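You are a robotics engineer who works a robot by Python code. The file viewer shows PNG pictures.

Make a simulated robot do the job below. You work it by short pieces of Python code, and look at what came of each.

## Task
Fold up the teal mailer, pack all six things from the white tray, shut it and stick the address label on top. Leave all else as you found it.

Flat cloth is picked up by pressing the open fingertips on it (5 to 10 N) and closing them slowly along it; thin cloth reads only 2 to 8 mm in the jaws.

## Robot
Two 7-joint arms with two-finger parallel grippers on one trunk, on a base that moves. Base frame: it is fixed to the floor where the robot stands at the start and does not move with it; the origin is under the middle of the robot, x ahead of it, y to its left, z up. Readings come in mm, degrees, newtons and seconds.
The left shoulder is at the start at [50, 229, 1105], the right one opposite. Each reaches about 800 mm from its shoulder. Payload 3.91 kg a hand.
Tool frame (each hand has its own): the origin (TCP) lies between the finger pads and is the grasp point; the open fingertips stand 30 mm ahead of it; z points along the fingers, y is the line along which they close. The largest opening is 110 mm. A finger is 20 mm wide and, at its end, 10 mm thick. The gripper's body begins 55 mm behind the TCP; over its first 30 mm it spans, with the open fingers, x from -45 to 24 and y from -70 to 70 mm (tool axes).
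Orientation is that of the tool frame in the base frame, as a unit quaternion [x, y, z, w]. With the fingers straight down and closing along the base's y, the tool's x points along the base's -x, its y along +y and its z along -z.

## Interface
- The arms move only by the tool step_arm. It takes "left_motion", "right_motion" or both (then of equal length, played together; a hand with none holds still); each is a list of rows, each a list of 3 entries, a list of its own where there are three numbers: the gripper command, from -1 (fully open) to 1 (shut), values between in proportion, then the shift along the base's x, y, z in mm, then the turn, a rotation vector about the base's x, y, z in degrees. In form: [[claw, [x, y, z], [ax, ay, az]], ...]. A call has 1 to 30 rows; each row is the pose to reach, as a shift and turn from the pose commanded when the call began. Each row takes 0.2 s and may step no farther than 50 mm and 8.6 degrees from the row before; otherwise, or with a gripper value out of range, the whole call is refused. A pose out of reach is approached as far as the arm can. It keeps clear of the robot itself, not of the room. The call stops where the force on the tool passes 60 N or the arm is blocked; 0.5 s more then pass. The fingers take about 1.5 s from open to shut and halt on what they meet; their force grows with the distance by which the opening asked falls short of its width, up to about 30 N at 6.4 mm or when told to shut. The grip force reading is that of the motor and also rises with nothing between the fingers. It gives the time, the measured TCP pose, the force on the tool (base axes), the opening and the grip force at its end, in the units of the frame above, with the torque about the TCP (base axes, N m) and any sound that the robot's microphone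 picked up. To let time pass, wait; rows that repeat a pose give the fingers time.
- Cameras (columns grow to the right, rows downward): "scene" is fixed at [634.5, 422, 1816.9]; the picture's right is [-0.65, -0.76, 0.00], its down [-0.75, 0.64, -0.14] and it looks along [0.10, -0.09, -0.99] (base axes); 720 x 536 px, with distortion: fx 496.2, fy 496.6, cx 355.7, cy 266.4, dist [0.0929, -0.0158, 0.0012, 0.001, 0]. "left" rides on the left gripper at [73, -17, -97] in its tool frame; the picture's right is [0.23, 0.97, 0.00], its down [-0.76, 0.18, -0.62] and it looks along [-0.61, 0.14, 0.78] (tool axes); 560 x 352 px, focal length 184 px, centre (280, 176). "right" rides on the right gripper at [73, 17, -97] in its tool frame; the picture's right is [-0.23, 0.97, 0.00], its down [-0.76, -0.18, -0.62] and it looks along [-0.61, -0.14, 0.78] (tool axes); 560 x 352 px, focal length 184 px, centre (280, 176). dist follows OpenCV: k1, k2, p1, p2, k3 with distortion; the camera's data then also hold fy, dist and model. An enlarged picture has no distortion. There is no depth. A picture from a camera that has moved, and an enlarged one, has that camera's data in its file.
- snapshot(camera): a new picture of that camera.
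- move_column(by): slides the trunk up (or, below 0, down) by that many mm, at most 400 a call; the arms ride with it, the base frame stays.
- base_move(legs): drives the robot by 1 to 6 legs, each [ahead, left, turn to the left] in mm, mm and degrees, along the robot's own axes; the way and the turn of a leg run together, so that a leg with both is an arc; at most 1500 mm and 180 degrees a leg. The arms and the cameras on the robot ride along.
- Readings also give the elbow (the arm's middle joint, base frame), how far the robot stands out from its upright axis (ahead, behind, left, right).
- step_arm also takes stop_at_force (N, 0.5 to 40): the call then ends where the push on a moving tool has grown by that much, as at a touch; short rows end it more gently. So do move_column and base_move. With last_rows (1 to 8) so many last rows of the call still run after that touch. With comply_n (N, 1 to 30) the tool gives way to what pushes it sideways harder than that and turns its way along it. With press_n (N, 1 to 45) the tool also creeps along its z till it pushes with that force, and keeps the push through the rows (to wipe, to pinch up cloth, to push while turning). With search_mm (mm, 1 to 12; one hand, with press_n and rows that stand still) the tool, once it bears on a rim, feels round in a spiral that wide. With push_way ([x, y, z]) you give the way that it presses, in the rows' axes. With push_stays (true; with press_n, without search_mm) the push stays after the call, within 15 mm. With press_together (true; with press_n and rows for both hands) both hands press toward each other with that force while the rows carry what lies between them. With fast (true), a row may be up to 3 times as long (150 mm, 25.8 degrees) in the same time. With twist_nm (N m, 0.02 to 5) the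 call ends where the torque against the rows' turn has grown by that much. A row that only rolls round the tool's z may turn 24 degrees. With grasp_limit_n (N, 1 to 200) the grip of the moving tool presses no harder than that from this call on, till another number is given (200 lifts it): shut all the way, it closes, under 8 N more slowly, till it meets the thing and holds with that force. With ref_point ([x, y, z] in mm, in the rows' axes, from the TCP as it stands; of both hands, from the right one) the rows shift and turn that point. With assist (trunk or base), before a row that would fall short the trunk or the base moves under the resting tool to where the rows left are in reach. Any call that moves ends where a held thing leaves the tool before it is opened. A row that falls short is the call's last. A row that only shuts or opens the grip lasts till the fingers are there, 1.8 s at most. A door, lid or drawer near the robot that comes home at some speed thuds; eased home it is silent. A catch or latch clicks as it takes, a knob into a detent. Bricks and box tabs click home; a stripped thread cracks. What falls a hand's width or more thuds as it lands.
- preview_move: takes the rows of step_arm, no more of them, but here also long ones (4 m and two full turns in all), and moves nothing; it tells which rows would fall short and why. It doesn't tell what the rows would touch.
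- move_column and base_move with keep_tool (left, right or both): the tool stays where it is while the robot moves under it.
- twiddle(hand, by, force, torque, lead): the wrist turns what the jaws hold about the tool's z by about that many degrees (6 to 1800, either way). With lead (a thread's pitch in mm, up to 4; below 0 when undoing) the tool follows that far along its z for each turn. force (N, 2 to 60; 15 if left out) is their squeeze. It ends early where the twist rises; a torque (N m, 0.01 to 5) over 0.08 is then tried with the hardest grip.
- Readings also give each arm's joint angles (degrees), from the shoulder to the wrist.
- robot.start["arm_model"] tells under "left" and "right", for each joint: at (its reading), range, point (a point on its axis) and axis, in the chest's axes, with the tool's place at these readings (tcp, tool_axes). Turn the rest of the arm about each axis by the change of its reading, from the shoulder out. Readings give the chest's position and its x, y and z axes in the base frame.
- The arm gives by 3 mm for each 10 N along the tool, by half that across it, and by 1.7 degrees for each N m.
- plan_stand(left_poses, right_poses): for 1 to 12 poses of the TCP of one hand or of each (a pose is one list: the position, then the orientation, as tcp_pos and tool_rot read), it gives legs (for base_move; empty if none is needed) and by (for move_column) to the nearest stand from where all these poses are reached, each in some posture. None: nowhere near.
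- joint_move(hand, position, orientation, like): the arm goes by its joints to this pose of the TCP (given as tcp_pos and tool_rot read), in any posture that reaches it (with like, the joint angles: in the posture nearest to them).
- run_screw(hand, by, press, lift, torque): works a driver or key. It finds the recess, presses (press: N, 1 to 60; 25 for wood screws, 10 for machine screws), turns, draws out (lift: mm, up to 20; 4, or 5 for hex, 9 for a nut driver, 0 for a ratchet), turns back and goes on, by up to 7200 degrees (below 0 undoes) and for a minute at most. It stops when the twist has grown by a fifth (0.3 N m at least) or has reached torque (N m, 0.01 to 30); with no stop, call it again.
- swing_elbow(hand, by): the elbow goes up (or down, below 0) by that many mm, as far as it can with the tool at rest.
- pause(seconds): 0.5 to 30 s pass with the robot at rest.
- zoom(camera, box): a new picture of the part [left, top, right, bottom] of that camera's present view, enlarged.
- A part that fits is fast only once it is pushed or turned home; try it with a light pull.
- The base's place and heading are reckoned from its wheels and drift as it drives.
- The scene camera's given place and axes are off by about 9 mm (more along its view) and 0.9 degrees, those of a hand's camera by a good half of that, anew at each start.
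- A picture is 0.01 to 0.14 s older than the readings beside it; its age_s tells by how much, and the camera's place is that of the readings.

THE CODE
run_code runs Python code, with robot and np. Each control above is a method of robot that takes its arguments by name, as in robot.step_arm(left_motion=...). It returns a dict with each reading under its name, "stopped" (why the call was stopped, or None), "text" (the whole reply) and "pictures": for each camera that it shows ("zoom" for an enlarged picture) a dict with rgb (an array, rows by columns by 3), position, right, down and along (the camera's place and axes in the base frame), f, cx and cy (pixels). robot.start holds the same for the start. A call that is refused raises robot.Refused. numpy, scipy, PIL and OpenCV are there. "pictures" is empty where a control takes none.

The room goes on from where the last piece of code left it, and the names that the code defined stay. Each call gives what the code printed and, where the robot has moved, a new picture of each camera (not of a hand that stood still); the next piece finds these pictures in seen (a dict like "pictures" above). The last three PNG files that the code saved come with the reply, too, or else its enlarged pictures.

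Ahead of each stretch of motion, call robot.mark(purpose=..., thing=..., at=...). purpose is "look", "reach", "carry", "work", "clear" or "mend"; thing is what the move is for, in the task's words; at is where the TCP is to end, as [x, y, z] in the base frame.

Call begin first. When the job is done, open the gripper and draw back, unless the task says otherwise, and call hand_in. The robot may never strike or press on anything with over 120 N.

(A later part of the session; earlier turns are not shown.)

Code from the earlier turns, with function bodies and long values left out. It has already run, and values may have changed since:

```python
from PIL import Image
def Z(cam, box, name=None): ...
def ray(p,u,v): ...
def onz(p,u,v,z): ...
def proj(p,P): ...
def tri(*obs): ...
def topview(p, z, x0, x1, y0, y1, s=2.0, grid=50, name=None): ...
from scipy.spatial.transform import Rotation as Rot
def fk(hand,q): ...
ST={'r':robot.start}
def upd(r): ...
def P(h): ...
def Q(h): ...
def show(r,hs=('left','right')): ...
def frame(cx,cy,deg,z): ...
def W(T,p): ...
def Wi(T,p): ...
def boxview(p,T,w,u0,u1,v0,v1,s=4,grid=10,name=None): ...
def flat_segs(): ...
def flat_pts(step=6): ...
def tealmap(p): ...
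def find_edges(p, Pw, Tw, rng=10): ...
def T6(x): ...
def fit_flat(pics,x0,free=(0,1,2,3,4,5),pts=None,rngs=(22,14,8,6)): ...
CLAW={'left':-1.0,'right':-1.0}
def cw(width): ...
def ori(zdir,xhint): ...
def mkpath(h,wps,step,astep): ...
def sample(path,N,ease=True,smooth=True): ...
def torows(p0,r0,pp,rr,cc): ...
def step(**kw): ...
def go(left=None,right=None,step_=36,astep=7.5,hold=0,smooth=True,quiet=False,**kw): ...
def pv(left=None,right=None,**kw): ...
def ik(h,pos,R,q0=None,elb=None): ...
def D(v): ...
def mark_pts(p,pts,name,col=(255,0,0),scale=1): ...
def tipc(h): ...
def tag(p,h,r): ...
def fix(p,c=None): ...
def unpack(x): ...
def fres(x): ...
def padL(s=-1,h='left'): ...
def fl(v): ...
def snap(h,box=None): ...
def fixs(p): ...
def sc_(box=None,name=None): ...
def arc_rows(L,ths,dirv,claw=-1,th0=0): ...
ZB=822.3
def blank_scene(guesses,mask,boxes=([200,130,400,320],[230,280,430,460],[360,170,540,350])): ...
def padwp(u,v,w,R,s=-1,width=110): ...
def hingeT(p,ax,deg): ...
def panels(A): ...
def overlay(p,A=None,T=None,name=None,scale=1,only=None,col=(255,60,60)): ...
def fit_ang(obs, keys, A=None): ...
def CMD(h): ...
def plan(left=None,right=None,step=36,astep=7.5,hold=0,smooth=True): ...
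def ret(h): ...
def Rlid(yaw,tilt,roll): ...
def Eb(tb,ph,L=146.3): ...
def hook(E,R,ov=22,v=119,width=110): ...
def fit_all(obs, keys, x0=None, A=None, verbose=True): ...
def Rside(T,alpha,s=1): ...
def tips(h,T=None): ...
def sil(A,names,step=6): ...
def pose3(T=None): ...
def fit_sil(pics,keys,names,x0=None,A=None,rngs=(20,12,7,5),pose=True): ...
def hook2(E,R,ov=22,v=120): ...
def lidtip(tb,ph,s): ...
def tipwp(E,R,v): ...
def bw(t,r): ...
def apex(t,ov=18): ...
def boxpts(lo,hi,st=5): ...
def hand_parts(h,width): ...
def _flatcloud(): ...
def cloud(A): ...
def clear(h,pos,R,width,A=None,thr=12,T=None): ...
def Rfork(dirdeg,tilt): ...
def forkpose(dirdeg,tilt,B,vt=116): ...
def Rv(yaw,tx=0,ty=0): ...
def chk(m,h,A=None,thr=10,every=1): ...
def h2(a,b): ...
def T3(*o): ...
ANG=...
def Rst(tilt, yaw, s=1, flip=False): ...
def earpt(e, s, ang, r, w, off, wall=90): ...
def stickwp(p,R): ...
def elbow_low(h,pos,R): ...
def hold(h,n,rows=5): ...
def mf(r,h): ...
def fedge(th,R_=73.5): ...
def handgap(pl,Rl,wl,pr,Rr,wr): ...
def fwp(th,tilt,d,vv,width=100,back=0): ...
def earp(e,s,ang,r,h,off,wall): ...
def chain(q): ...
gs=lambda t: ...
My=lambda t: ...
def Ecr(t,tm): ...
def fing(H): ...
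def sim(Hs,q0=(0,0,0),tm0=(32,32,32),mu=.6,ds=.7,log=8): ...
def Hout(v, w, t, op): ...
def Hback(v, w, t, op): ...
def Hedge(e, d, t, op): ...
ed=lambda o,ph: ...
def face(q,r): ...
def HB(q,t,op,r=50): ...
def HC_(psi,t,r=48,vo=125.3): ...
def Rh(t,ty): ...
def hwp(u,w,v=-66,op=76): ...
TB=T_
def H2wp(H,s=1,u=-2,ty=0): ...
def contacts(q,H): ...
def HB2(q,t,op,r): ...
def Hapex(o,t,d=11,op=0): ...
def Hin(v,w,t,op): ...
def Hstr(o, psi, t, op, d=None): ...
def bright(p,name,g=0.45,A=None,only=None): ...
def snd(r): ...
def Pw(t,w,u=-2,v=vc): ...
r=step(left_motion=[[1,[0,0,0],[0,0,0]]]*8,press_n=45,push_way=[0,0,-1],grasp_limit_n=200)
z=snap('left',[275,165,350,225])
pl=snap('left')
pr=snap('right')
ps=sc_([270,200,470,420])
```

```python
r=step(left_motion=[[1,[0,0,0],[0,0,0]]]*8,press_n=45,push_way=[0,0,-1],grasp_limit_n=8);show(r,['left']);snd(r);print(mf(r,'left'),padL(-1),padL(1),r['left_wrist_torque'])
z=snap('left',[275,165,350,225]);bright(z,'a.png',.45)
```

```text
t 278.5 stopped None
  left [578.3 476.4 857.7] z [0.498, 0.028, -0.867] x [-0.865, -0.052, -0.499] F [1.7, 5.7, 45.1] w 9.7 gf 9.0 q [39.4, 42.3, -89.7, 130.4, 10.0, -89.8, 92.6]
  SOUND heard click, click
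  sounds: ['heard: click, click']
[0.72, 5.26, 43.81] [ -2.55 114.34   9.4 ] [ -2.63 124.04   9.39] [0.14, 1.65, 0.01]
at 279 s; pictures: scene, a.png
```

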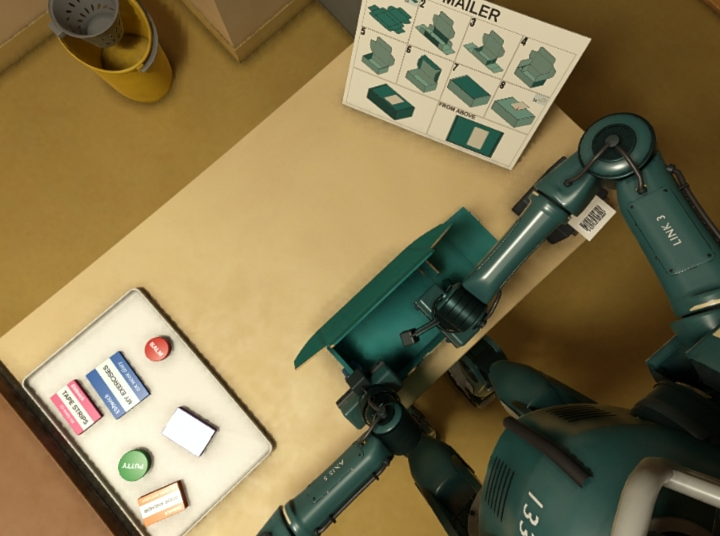

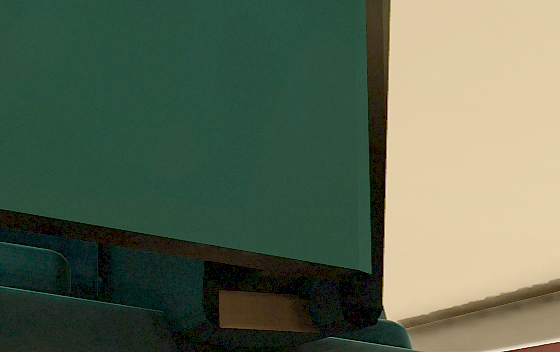

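```python
ANG.update(oL=90,r1L=88,r2L=92,eFL=90,eBL=90,B=85,F=84,lid=16,eFR=79,eBR=81)
TB0=TB.copy();SH=np.array([0,55.,0])
Rr=Q('right');Pr=P('right')
TB=TB0.copy();TB[:3,3]+=SH
RwR=Rv(180,2.8)
tR=padwp(-3,-279,8,RwR,-1,80)[0]
print(RwR.as_matrix().round(2))
wr=[(Pr+D([-3,0,22]),Rr,CLAW['right']),(Pr+D([-6,-4,100]),Rr,cw(80)),(Pr+D([15,-45,118]),Rv(125,3),cw(80)),(tR+D([-10,5,70]),Rv(172,3),cw(80)),(tR,RwR,cw(80))]
m=plan(right=wr,step=26);N=len(m['right_motion']);print(N)
p0,r0=CMD('left');dl=P('left')+[0,0,0.5]-p0;rv=np.degrees((Q('left')*r0.inv()).as_rotvec());print(dl,rv)
fz=np.clip(np.arange(1,N+1)/3,0,1);fs=np.clip((np.arange(1,N+1)-6)/7,0,1);fs=fs*fs*(3-2*fs)
m['left_motion']=[[1,fl(dl*a+SH*b),fl(rv*a)] for a,b in zip(fz,fs)]
print(robot.preview_move(**m)['text'])
pr0,rr0=CMD('right')
for i,row in enumerate(m['right_motion']):
    T_=TB0.copy();T_[:3,3]+=SH*fs[i]
    s=clear('right',pr0+row[1],Rot.from_rotvec(np.radians(row[2]))*rr0,80,ANG,12,T_)
    print(i,round(fs[i],2),s,round(handgap(p0+m['left_motion'][i][1],Q('left'),9,pr0+row[1],Rot.from_rotvec(np.radians(row[2]))*rr0,80)))
```

```text
[[-1.   -0.05 -0.  ]
 [-0.05  1.    0.05]
 [ 0.    0.05 -1.  ]]
20
[-2.59  0.69 12.22] [0.24 2.81 0.02]
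every row is in reach
0 0.0 f--F:8 30
1 0.0 f--F:11 37
2 0.0  41
3 0.0  55
4 0.0  63
5 0.0  68
6 0.06  77
7 0.2  92
8 0.39  111
9 0.61  132
10 0.8  156
11 0.94  180
12 1.0  200
13 1.0  207
14 1.0  213
15 1.0  218
16 1.0  219
17 1.0  221
18 1.0  222
19 1.0 f+-rR:12 f--iR:9 f--table:10 222
at 279 s; pictures: scene
```

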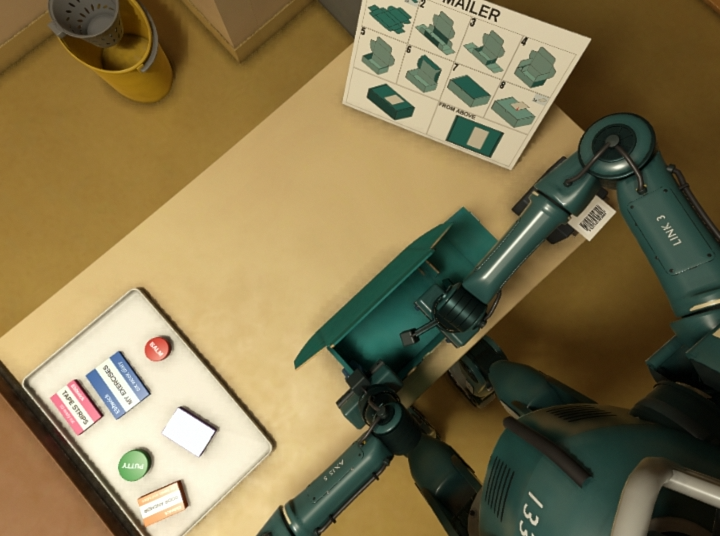

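```python
robot.mark(purpose='reach',thing='teal mailer: right side wall edge',at=fl(tR))
r=step(**m,grasp_limit_n=200);show(r);snd(r)
Z_=[sc_([370,200,530,360]),snap('right')]
T_,A_=fit_sil(Z_,['F'],['iR','F'])
pr=snap('right');overlay(pr,A_,T_,name='a.png',scale=2);ps=sc_([250,210,520,460]);overlay(ps,A_,T_,name='b.png')
```

```text
t 283.6 stopped None
  left [577.8 531.4 857.6] z [0.482, 0.029, -0.876] x [-0.875, -0.048, -0.483] F [-0.6, -0.8, 11.6] w 9.4 gf 30.7 q [39.6, 54.6, -89.5, 134.2, 11.5, -81.6, 90.4]
  right [611.3 171.9 857.3] z [0.003, 0.038, -0.999] x [-0.999, -0.046, -0.005] F [0.0, 0.0, 0.3] w 79.7 gf 0.1 q [89.0, 42.5, -126.6, 117.2, -109.8, 55.6, -102.1]
  sounds: []
sil [603.15 411.23   3.39] {'F': 86.1} n 59 med 0.93
at 284 s; pictures: scene, right, left, a.png, b.png
```

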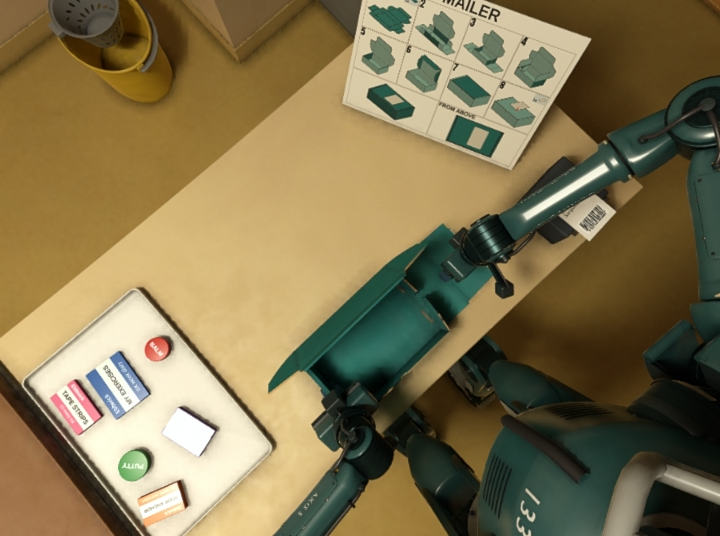

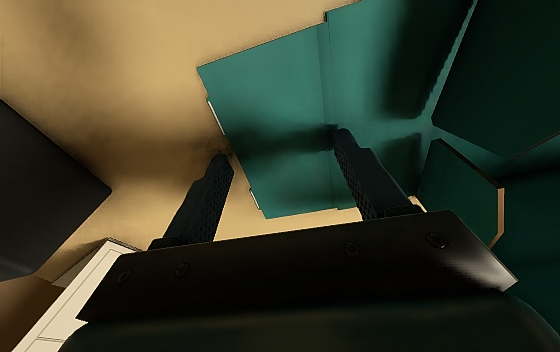

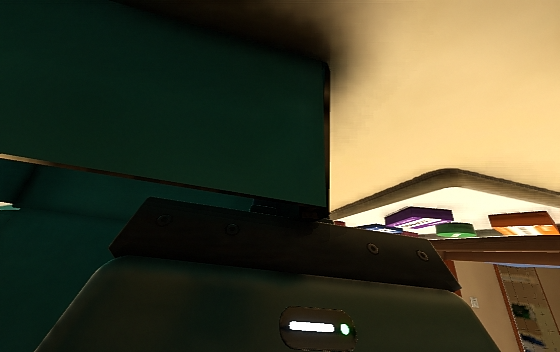

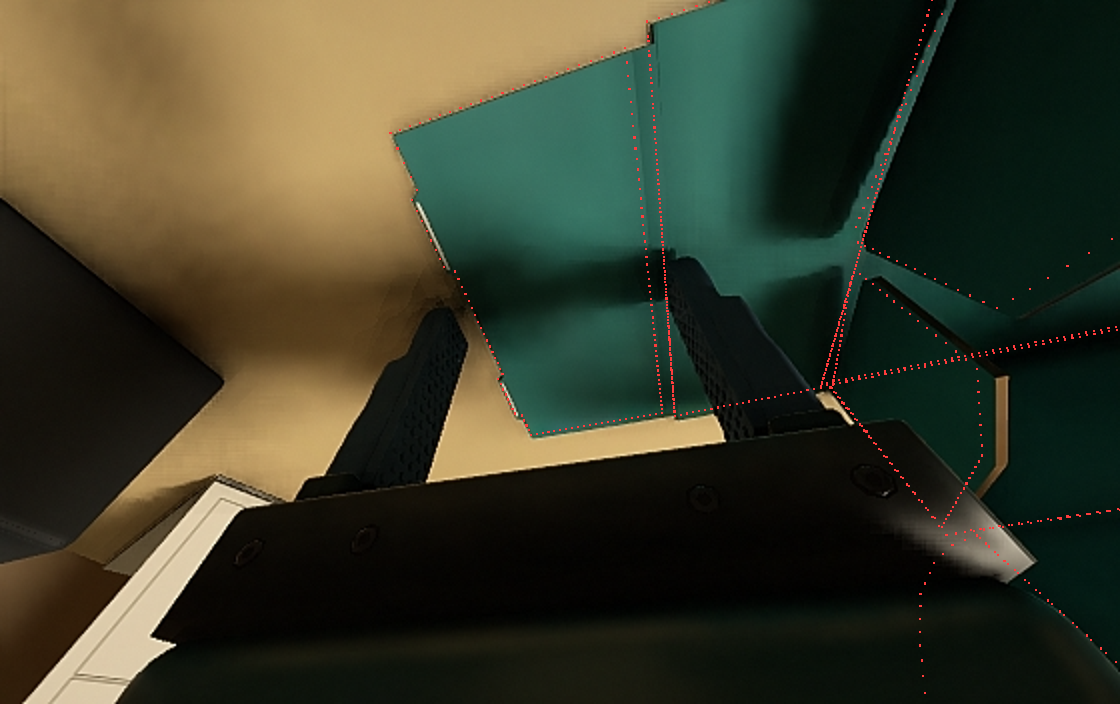

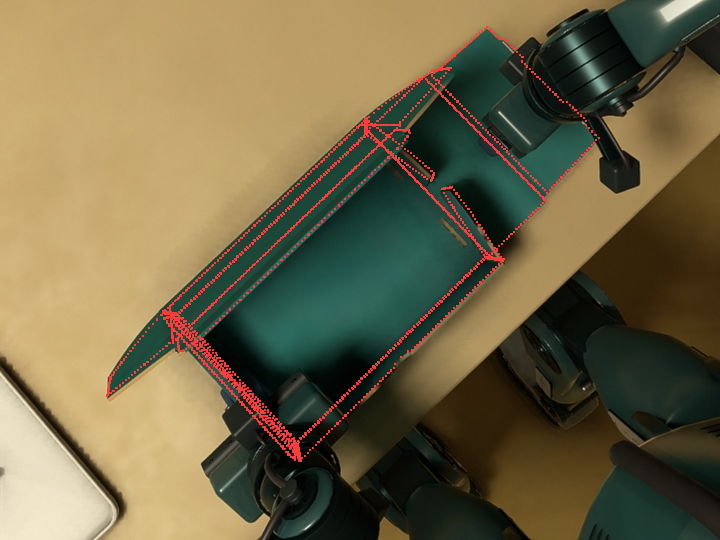

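```python
za=snap('right',[180,0,350,110]);zb=snap('right',[230,170,370,240]);zs=sc_([410,210,500,340])
Image.fromarray(za['rgb']).save('a.png');Image.fromarray(zb['rgb']).save('b.png');Image.fromarray(zs['rgb']).save('c.png')
print(ST['r']['left_wrist_torque'])
```

```text
[-0.1, 0.04, -0.03]
at 284 s; pictures: a.png, b.png, c.png
```

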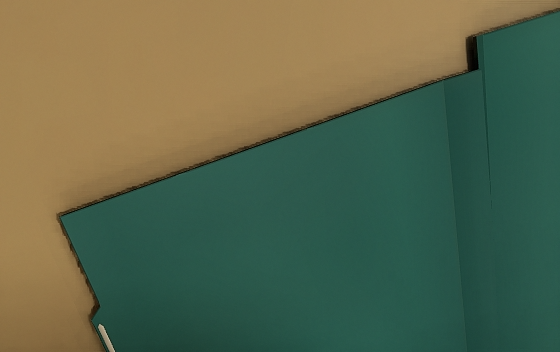

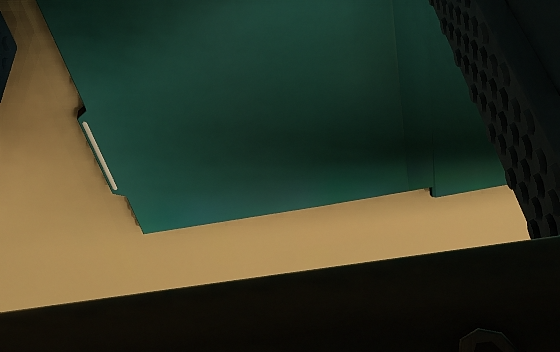

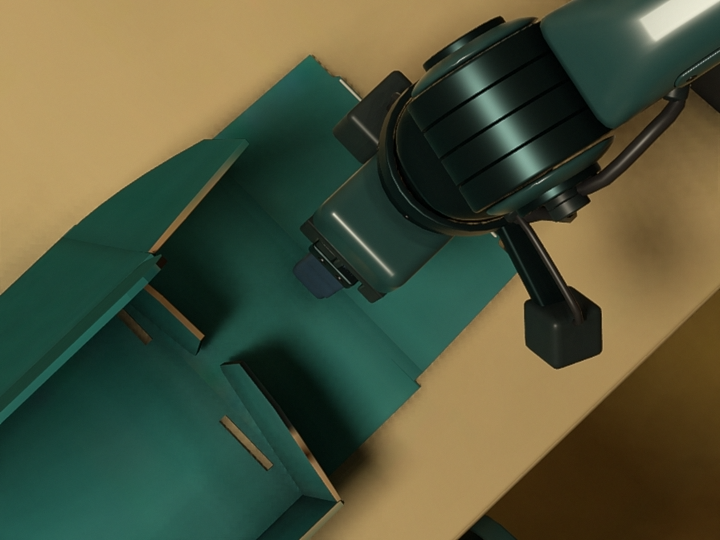

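```python
TB=T_
for p,x,y in ((za,61,215),(za,478,70),(za,478,35),(zb,144,233),(zb,435,197),(zs,311,56),(zs,421,385),(zs,220,421),(zs,273,465)): print(Wi(TB,onz(p,x,y,ZB)).round(1))
T2,_=fit_all([(za,None,(-73.2,-274.4),61,215),(za,None,(-80.1,-197.1),478,35),(zb,None,(73.2,-274.4),144,233),(zb,None,(80.1,-197.1),435,197)],[],x0=pose3(),A=ANG)
print(Wi(T2,P('left')),Wi(TB0,[578.3,476.4,857.7]))
```

```text
[ -72.7 -273.7    0. ]
[ -75.1 -195.7    0. ]
[ -79.5 -195.3    0. ]
[  76.8 -274.6    0. ]
[  85.  -195.6    0. ]
[  71.3 -272.5    0. ]
[ -80.7 -195.6    0. ]
[ -25.8 -112.9    0. ]
[ -58.5 -116.5    0. ]
[605.53 415.77   3.18] {} res [ 0.1  0.3  0.2  1.5  0.4 -2.1 -1.2 -4. ]
[-21.26 117.    35.3 ] [-17.55 119.11  35.4 ]
at 284 s; pictures: none, as the robot has not moved
```

```python
TB=frame(603.1,412.6,3.3,ZB);RwR=Rv(180,3.0)
p=padL(-1,'right');print(p,padL(1,'right'))
Rerr=np.degrees((RwR*Q('right').inv()).as_rotvec());c=CLAW['right']
d=D([-3-p[0],-277.3-p[1],0]);zs_=[-1.5,-3]+[-3-0.6*i for i in range(1,12)]
robot.mark(purpose='reach',thing='teal mailer: right side wall edge',at=fl(P('right')+[0,0,-6]))
r=step(right_motion=[[c,fl(d*min(1,(i+1)/2)+[0,0,z_]),fl(Rerr*min(1,(i+1)/2))] for i,z_ in enumerate(zs_)],stop_at_force=2.5)
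show(r,['right']);print(padL(-1,'right'),padL(1,'right'))
z=snap('right',[170,110,270,190]);overlay(z,name='a.png')
```

```text
[  -5.97 -279.46    3.51] [  -5.05 -199.82    6.53]
t 286.4 stopped stopped in row 11 (right hand): the force on the tool changed by as much as was asked; the commanded pose now lies on the row's line, as far along as the tool got
  right [611.1 173.6 854. ] z [0.003, 0.05, -0.999] x [-0.998, -0.056, -0.005] F [-0.8, 0.5, 0.1] w 79.7 gf 0.0 q [88.1, 42.1, -126.4, 116.2, -109.9, 54.6, -102.9]
[  -5.66 -277.37   -0.25] [  -5.55 -197.77    3.72]
at 286 s; pictures: scene, right, a.png
```

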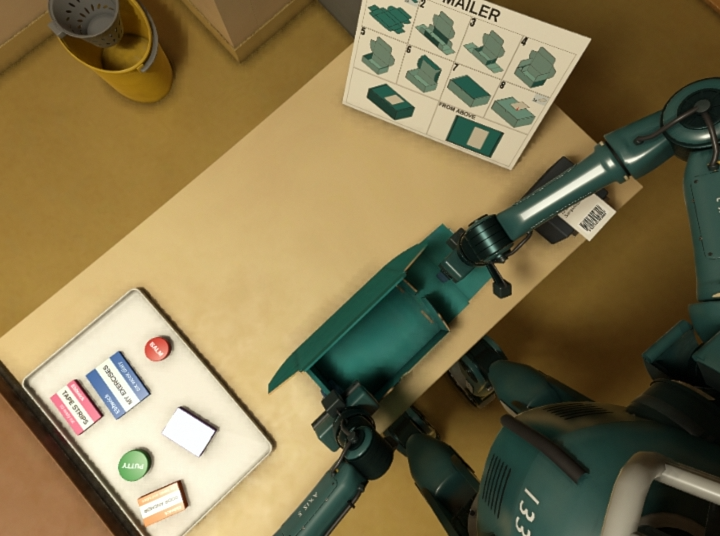

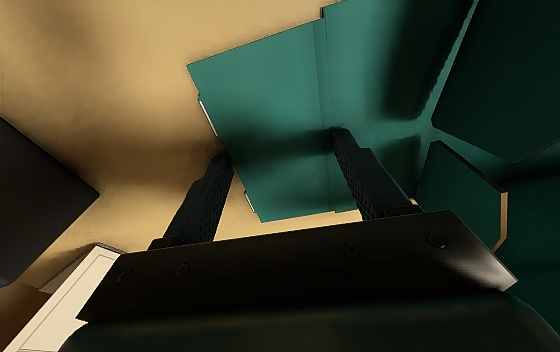

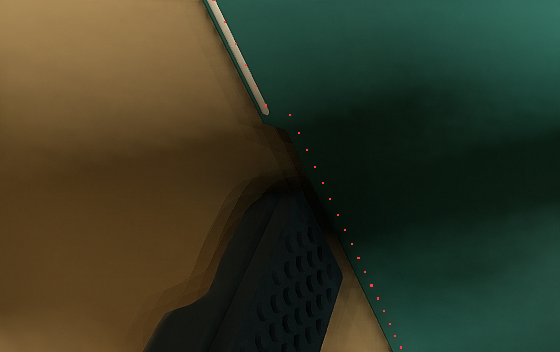

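```python
pw=fl(D([0,1,0]))
robot.mark(purpose='work',thing='teal mailer: raise the right side wall',at=fl(W(TB,[0,-180,70])))
r=step(right_motion=[[c,[0,0,-1.8],[0,0,0]],[c,[0,0,-3.0],[0,0,0]],[c,[0,0,-3.0],[0,0,0]]]);print(padL(-1,'right'),r['right_force'])
r=step(right_motion=[[c,[0,0,0],[0,0,0]]]*6,press_n=10,push_way=pw)
show(r);print(padL(-1,'right'),padL(1,'right'),mf(r,'right'),r['right_wrist_torque'])
z=snap('right',[170,110,270,190]);overlay(z,name='a.png')
```

```text
[  -3.54 -276.82   -1.89] [-1.9, -0.1, 6.9]
t 288.5 stopped None
  left [577.3 531.5 857.8] z [0.48, 0.028, -0.877] x [-0.876, -0.046, -0.481] F [-0.5, 0.8, 0.1] w 9.4 gf 30.1 q [39.6, 54.7, -89.3, 134.3, 11.7, -81.6, 90.3]
  right [611.5 178.6 852.8] z [-0.001, 0.034, -0.999] x [-0.998, -0.06, -0.001] F [-2.1, -8.3, 9.5] w 80.8 gf 2.6 q [87.8, 40.6, -126.2, 115.6, -109.7, 55.6, -102.2]
[  -4.96 -273.45   -0.86] [  -5.16 -192.7     1.89] [-1.19, -6.93, 8.52] [-0.55, 0.04, -0.03]
at 289 s; pictures: scene, right, a.png
```

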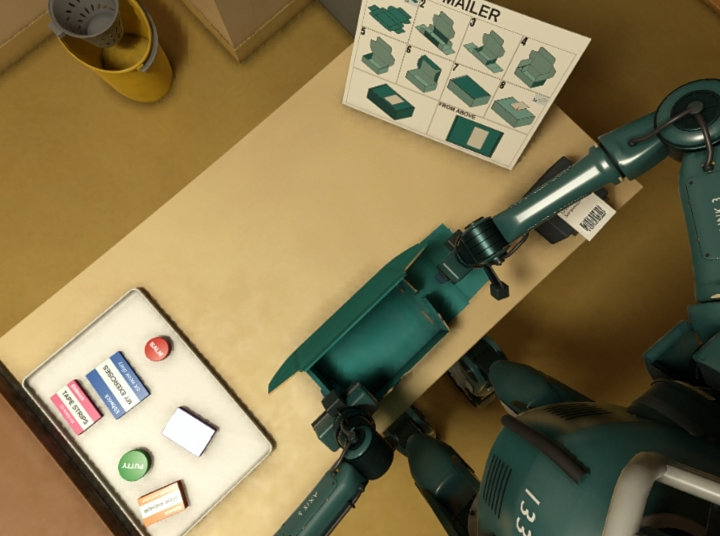

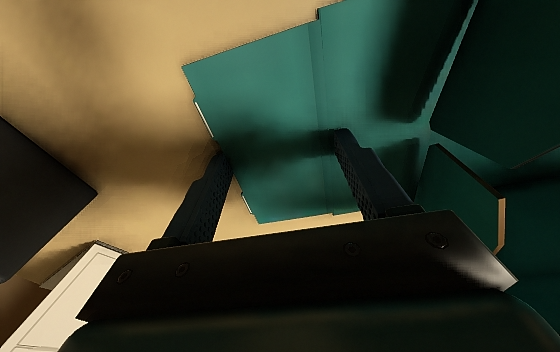

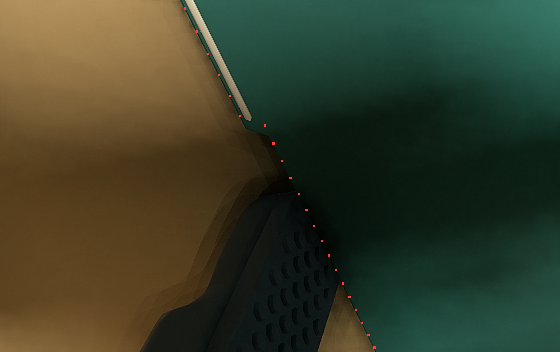

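```python
r=step(right_motion=[[c,[0,0,1.0],[0,0,0]]]+[[c,[0,0,1.7],[0,0,0]]]*7,press_n=12,push_way=pw)
show(r);print(padL(-1,'right'),padL(1,'right'),mf(r,'right'),mf(r,'left'),r['right_wrist_torque'])
```

```text
t 290.4 stopped None
  left [576.2 533.6 856.5] z [0.48, 0.035, -0.877] x [-0.875, -0.047, -0.481] F [-0.7, 6.8, 0.5] w 9.4 gf 29.8 q [39.6, 54.9, -89.4, 134.4, 11.7, -81.6, 90.2]
  right [613.1 181.4 851.7] z [0.001, 0.032, -0.999] x [-0.998, -0.06, -0.003] F [0.8, -11.6, 5.3] w 81.6 gf 4.6 q [87.7, 40.2, -126.0, 115.6, -109.9, 55.8, -101.7]
[  -3.14 -271.21   -1.89] [  -3.34 -189.65    0.72] [0.17, -10.07, 4.72] [-0.84, 5.29, 0.2] [-0.46, 0.03, 0.04]
at 290 s; pictures: scene
```

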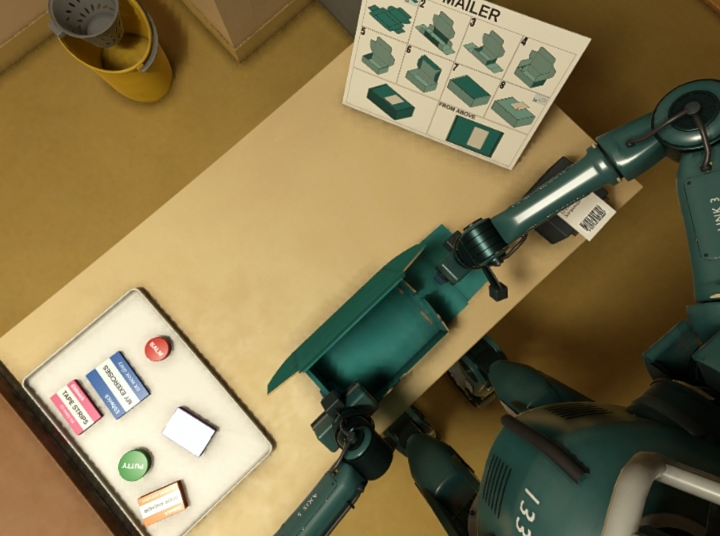

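```python
dv=D([0,1,0])
r=step(right_motion=arc_rows(72,(2,5,9,13,17,21,25),dv,c))
print(r['time'],padL(-1,'right'),r['right_force'],r['right_grip_width'],r['left_force'])
pr=snap('right');overlay(pr,dict(ANG,r1R=12,r2R=12),name='a.png',scale=2)
```

```text
292.1 [  -3.29 -264.63   25.44] [2.0, -10.7, 2.4] 81.2 [-1.6, 10.8, 2.5]
at 292 s; pictures: scene, right, a.png
```

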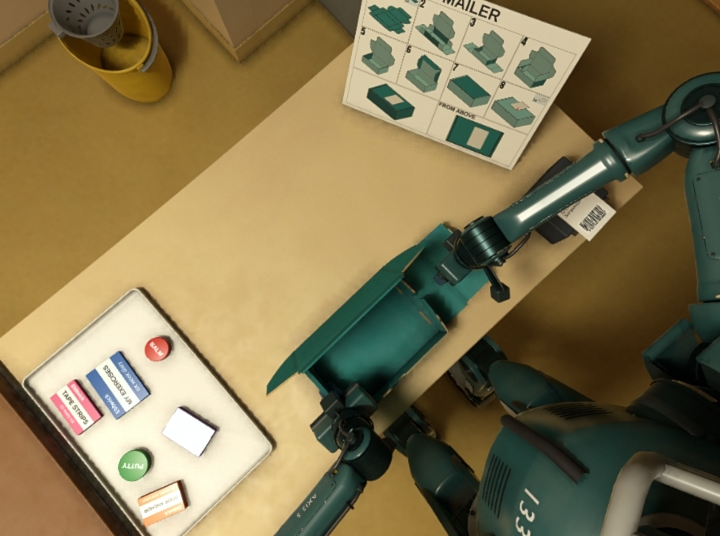

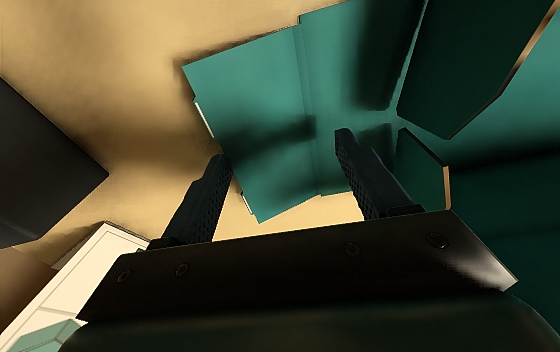

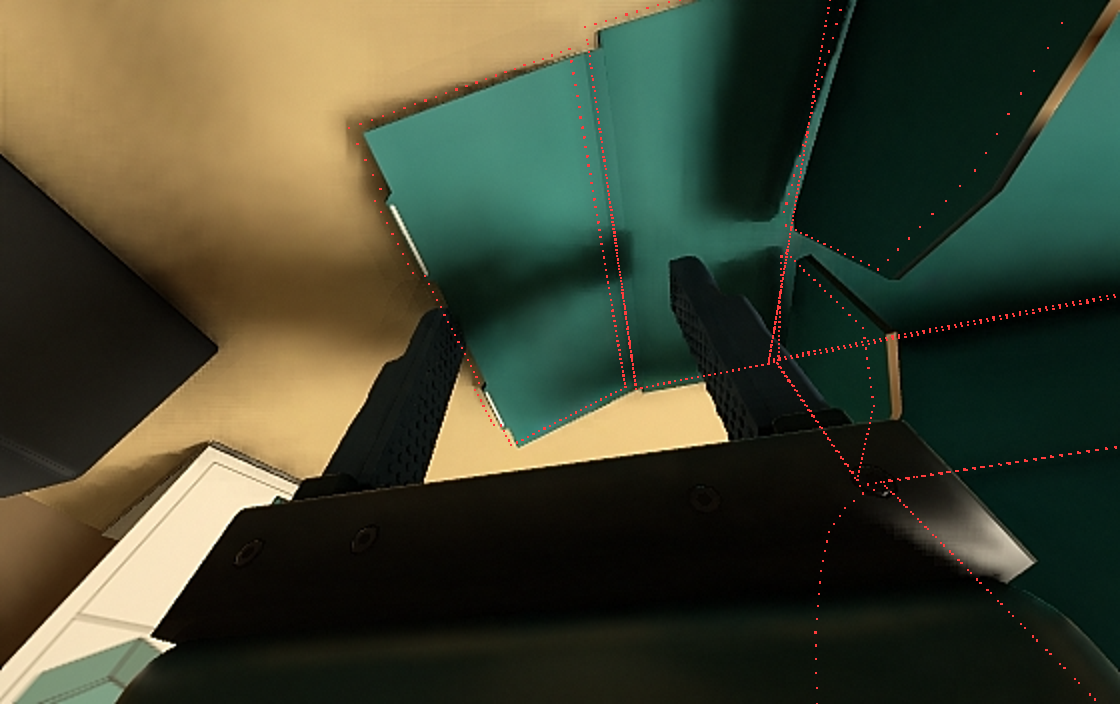

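```python
def H2r(H,u=-4,ty=0):
    R=Rot.from_rotvec(D([0,np.radians(ty),0]))*Rv(180,H[2]);return (W(TB,[u,-H[0],H[1]])-R.apply([0,0,30]),R,cw(H[3]))
rows=arc_rows(72,(26,31,35.5,39.5),dv,c,th0=22)
p0,r0=CMD('right')
Hs=np.array([Hout(248.5,45.5,1.5,80),Hout(244,46,0,80),Hedge(ed(0,63),17,-6,66),Hedge(ed(0,76),23,-12,50),Hedge(ed(0,90),27,-17,36),Hedge(ed(0,102),29,-19,36)]);tt=np.array([0,.6,2.2,4.2,6.2,8.2])
for t in (0,.7,1.6,2.6,3.6,4.6,5.6,6.6,7.5,8.2):
    H=[np.interp(t,tt,Hs[:,k]) for k in range(4)];w=H2r(H,ty=-8*min(1,t/6))
    rows.append([w[2],fl(w[0]-p0),fl(np.degrees((w[1]*r0.inv()).as_rotvec()))])
print(np.round([Wi(TB,p0+np.array(x[1])) for x in rows],1).tolist())
print(robot.preview_move(right_motion=rows)['text']);chk(dict(right_motion=rows),'right',dict(ANG,r1R=25,r2R=78),thr=10)
r=step(right_motion=rows);show(r);print(padL(-1,'right'))
pr=snap('right');overlay(pr,dict(ANG,r1R=30,r2R=74),name='a.png',scale=2)
```

```text
[[-3.7, -221.4, 60.6], [-3.7, -218.4, 66.1], [-3.7, -215.3, 70.9], [-3.7, -212.2, 74.9], [-4.0, -209.3, 76.5], [-4.5, -203.8, 76.0], [-5.1, -202.3, 75.7], [-5.8, -199.9, 75.1], [-6.5, -196.2, 74.3], [-7.1, -192.0, 73.5], [-7.8, -187.0, 72.8], [-8.0, -181.1, 71.7], [-8.0, -174.6, 70.1], [-7.9, -169.5, 68.8]]
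every row is in reach
  row 0 f+-iR:4
  row 1 f+-iR:7
  row 12 f+-eFR:9 f--iR:7
  row 13 f+-eFR:3 f+-eBR:10 f--iR:2
t 295.9 stopped None
  left [576.4 532.7 857.1] z [0.478, 0.026, -0.878] x [-0.877, -0.045, -0.479] F [0.0, 1.6, 1.0] w 9.4 gf 30.5 q [39.6, 54.7, -89.3, 134.4, 11.7, -81.6, 90.2]
  right [604.8 247.  894.1] z [0.144, -0.31, -0.94] x [-0.989, -0.062, -0.131] F [0.1, -0.5, 0.8] w 35.8 gf 0.4 q [91.6, 15.6, -123.3, 115.2, -108.0, 79.5, -77.9]
[  -4.73 -191.93   49.26]
at 296 s; pictures: scene, right, left, a.png
```

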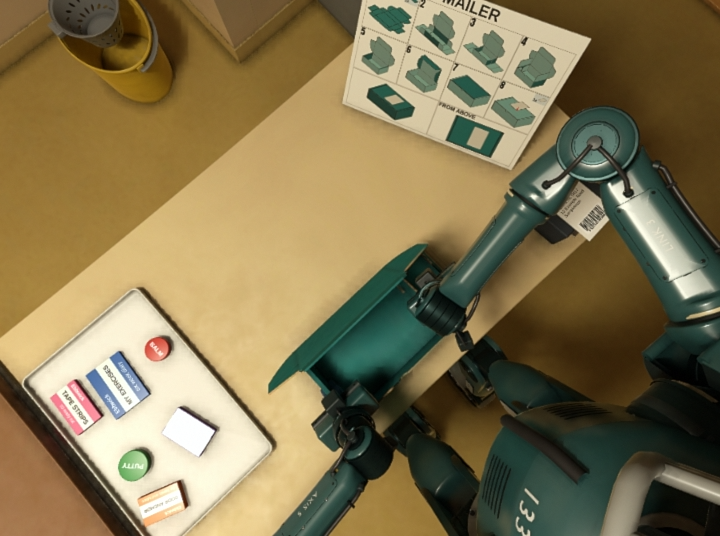

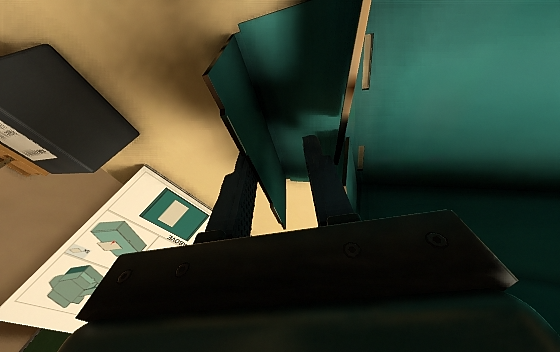

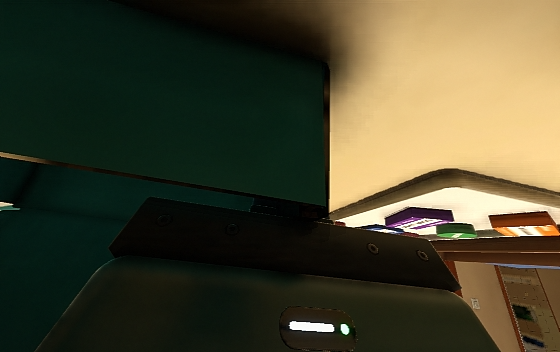

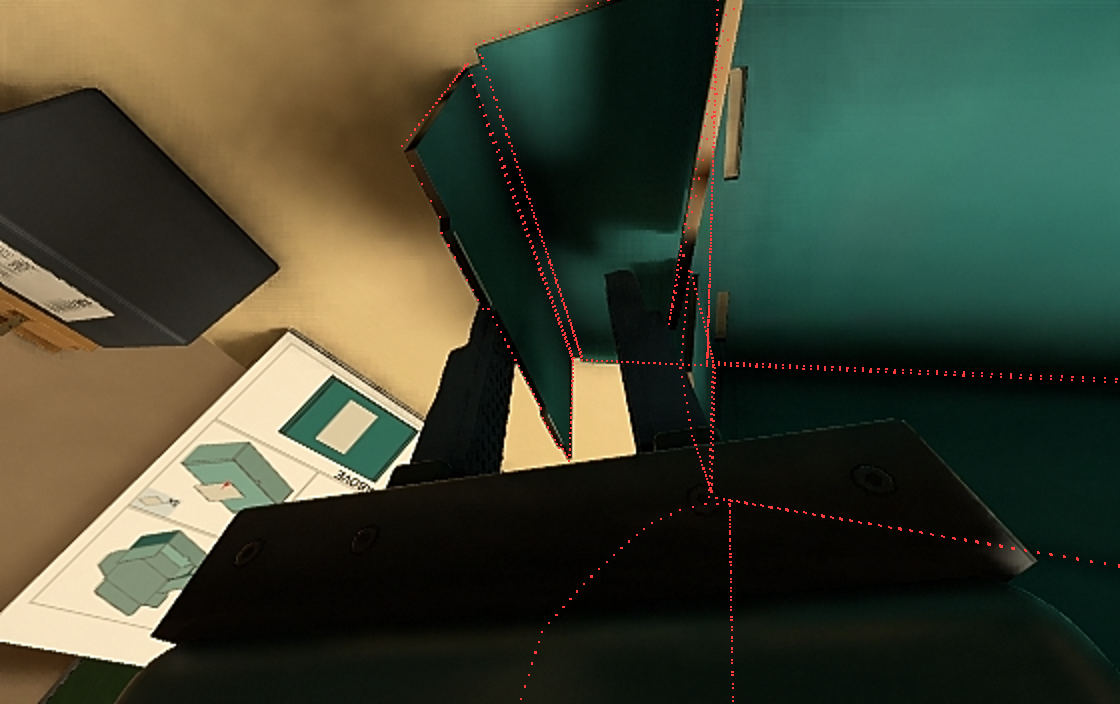

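```python
def HBr(o,ph,t,r,op=0): return HB2((o,ph*.38,ph*.62),t,op,r)
HB1=[Hback(236,16,26,0),Hback(216,16,26,0),HBr(9,76,25,13),HBr(20,86,24,13),HBr(33,92,23,13),HBr(47,94,22,13),HBr(60,93,21,14)]
print([round(np.hypot(*(face((o,ph*.38,ph*.62),r_)-[123.5,-1])),1) for o,ph,r_ in((9,76,13),(20,86,13),(33,92,13),(60,93,14))])
for LEN,mu in (((160,150,150),.6),((160,85,85),.6),((130,85,85),.5)):
    qb,tmb=sim(HB1,q0=(0,13,33),tm0=(32,45,76),ds=1,mu=mu);print()
LEN=(160,150,150)
```

```text
[np.float64(84.6), np.float64(82.4), np.float64(81.0), np.float64(81.0)]
[225.  12.  26.   0.] q [ 4. 18. 41.] psi 63 {('b', 1, 3): (np.float64(0.4), 57)}
[212.  23.  25.   0.] q [10. 25. 48.] psi 82 {('c', 1, 1, 2): (np.float64(4.6), 13)}
[203.  38.  24.   0.] q [21. 29. 53.] psi 103 {('c', 1, 1, 2): (np.float64(6.5), 12)}
[190.  52.  23.   0.] q [34. 32. 56.] psi 121 {('c', 1, 1, 2): (np.float64(7.3), 13)}
[174.  64.  22.   0.] q [47. 33. 57.] psi 137 {('c', 1, 1, 2): (np.float64(7.6), 13)}
[157.  73.  21.   0.] q [61. 32. 56.] psi 150 {('c', 1, 1, 2): (np.float64(7.4), 13)}

[225.  12.  26.   0.] q [ 3. 19. 42.] psi 64 {('b', 1, 3): (np.float64(0.3), 55)}
[212.  23.  25.   0.] q [ 8. 27. 51.] psi 86 {('c', 1, 1, 2): (np.float64(2.8), 15)}
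[203.  38.  24.   0.] q [19. 31. 55.] psi 105 {('c', 1, 1, 2): (np.float64(3.4), 15)}
[190.  52.  23.   0.] q [31. 35. 57.] psi 123 {('c', 1, 1, 2): (np.float64(3.6), 15)}
[174.  64.  22.   0.] q [17. 40. 72.] psi 128 {('c', 1, 1, 2): (np.float64(1.7), 53)}
[157.  73.  21.   0.] q [ 0. 15. 37.] psi 53 {}

[225.  12.  26.   0.] q [ 4. 18. 41.] psi 63 {('b', 1, 3): (np.float64(0.3), 56)}
[212.  23.  25.   0.] q [ 9. 26. 50.] psi 85 {('c', 1, 1, 2): (np.float64(2.8), 14)}
[203.  38.  24.   0.] q [20. 31. 55.] psi 105 {('c', 1, 1, 2): (np.float64(3.6), 14)}
[190.  52.  23.   0.] q [32. 34. 57.] psi 123 {('c', 1, 1, 2): (np.float64(3.9), 14)}
[174.  64.  22.   0.] q [46. 35. 58.] psi 139 {('c', 1, 1, 2): (np.float64(3.9), 15)}
[157.  73.  21.   0.] q [59. 34. 58.] psi 151 {('c', 1, 1, 2): (np.float64(3.7), 15)}
at 296 s; pictures: none, as the robot has not moved
```

```python
HR=[Hedge(ed(0,82),20,-8,30),Hedge(ed(0,60),7,4,20),(255,67,12,8),(276,60,19,0),Hback(262,40,23,0)]
WR=[H2r(H,ty=t) for H,t in zip(HR,(-7,-5,-4,-4,-4))]
m=plan(right=WR,step=13);chk(m,'right',dict(ANG,r1R=14,r2R=35),thr=14);pv(right=WR,step=13)
for H in HB1[:3]:
    w=H2r(H,ty=-4);print(clear('right',w[0],w[1],0,dict(ANG,r1R=14,r2R=35),25))
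robot.mark(purpose='reach',thing='teal mailer: right inner wall, from outside',at=fl(WR[-1][0]))
r=go(right=WR,step_=13)
pr=snap('right');ps=sc_([350,210,520,370])
T_,A_=fit_sil([ps,pr],['r2R'],['iR'],A=dict(ANG,r1R=14,r2R=35))
overlay(pr,A_,T_,name='a.png',scale=2);overlay(ps,A_,T_,name='b.png')
```

```text
row 0 f+-eFR:7 f+-eBR:12
  row 3 f--iR:13
  row 4 f--iR:7
  row 5 f--iR:2
  row 6 f--iR:4
  row 7 f+-iR:13 f--iR:10
  row 8 f+-iR:13
14 rows: every row is in reach
f+-iR:1 f+-table:13 f--iR:15 f--table:9
f+-oR:24 f+-rR:19 f+-iR:0 f+-table:13 f--rR:24 f--iR:0 f--table:9 carriage-iR:21
f+-rR:23 f+-iR:6 f+-table:24 f--rR:23 f--iR:0 f--table:20
t 299.1 stopped None
  right [614.3 129.1 885. ] z [0.045, 0.392, -0.919] x [-0.996, -0.057, -0.073] F [0.5, -0.6, 0.2] w 0.0 gf 23.0 q [88.6, 65.0, -123.8, 118.8, -94.4, 39.8, -134.7]
sil [608.26 409.29   2.15] {'r2R': 41.2} n 40 med 0.56
at 299 s; pictures: scene, right, a.png, b.png
```

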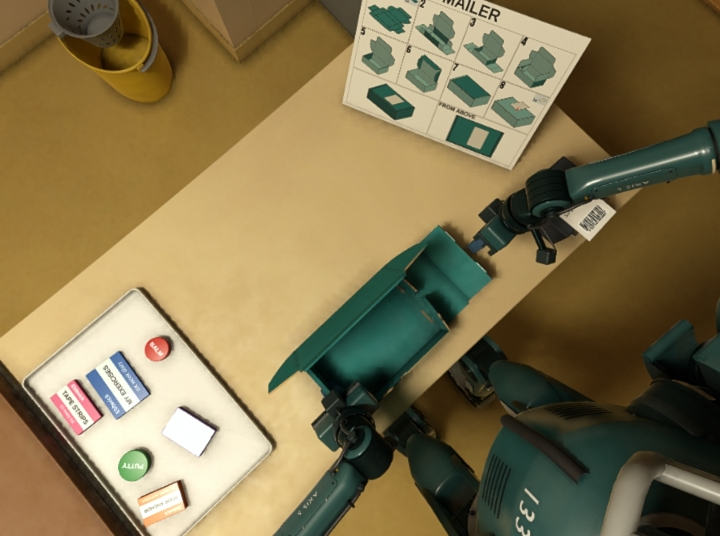

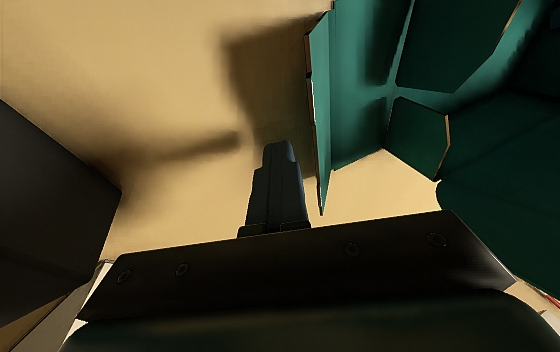

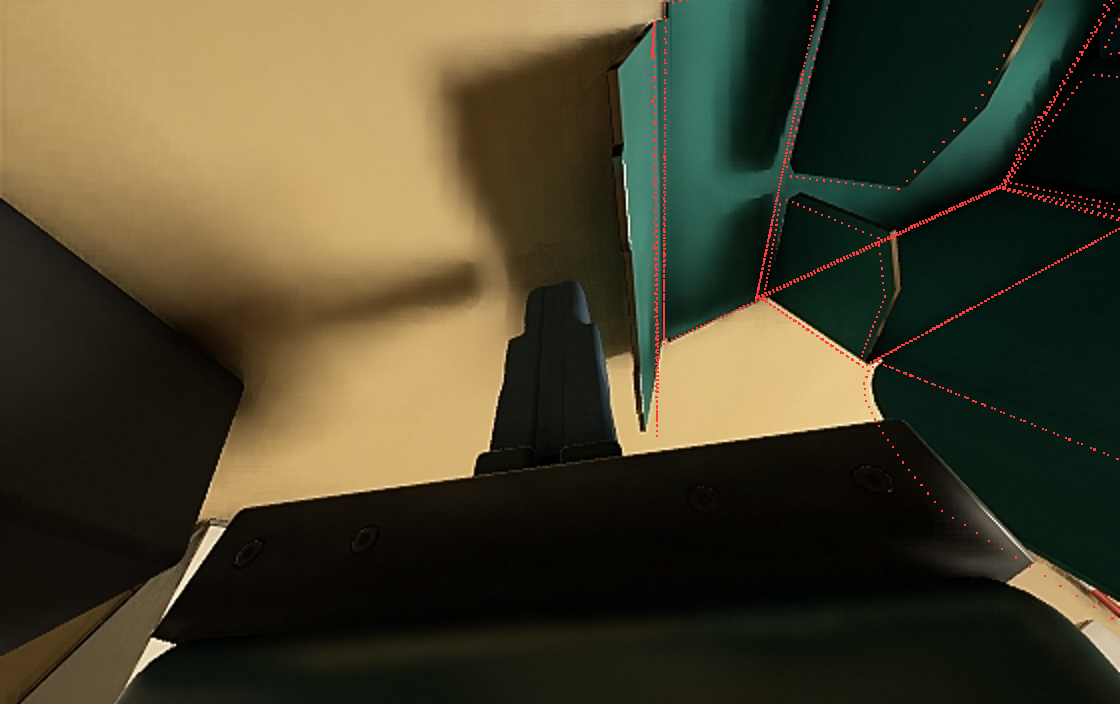

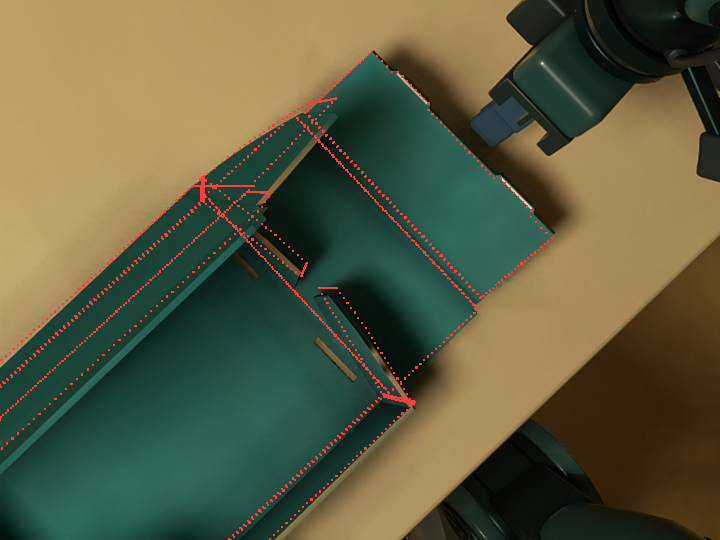

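```python
print([Wi(TB,onz(ps,x,y,ZB)).round(1) for x,y in((315.5,342.5),(321,337.5),(356.5,375.5),(351,381),(476,314))])
HB1=[Hback(238,17,26,0),Hback(216,16,26,0),HBr(9,77,25,13),HBr(20,88,24,13),HBr(33,96,23,13),HBr(47,98,22,13),HBr(60,97,21,14)]
WB1=[H2r(H,ty=-5) for H in HB1]
m=plan(right=WB1,step=10,hold=2);pv(right=WB1,step=10)
print([clear('right',w[0],w[1],0,dict(ANG,oR=0),14) for w in WB1])
robot.mark(purpose='work',thing='teal mailer: raise the right side wall',at=fl(WB1[-1][0]))
r=step(**m);show(r,['right']);print(mf(r,'right'),r['left_force'],[Wi(TB,P('right')+Q('right').apply([0,y,30])).round(1) for y in (-10,10)])
pr=snap('right');ps=sc_([350,220,510,370]);A_=dict(ANG,oR=59,r1R=37,r2R=58)
overlay(pr,A_,name='a.png',scale=2);overlay(ps,A_,name='b.png')
```

```text
[array([ -26.2, -114.7,    0. ]), array([ -26.3, -119.1,    0. ]), array([ -56.9, -118.6,    0. ]), array([ -56.9, -113.9,    0. ]), array([ -80.1, -196. ,    0. ])]
18 rows: every row is in reach
['f+-iR:12 f+-table:14 f--iR:7 f--table:9', 'f+-iR:11 f+-table:13 f--iR:6 f--table:8', '', '', '', '', '']
t 303.1 stopped None
  right [605.2 245.  923.9] z [0.064, 0.37, -0.927] x [-0.995, -0.052, -0.089] F [-0.5, -2.7, 3.4] w 0.0 gf 23.0 q [89.6, 46.9, -117.2, 125.6, -107.9, 46.2, -101.5]
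[-0.3, -2.92, 3.03] [-0.6, 4.6, 0.9] [array([  -4.7, -165.8,   70.1]), array([  -5.3, -147.2,   77.4])]
at 303 s; pictures: scene, right, a.png, b.png
```

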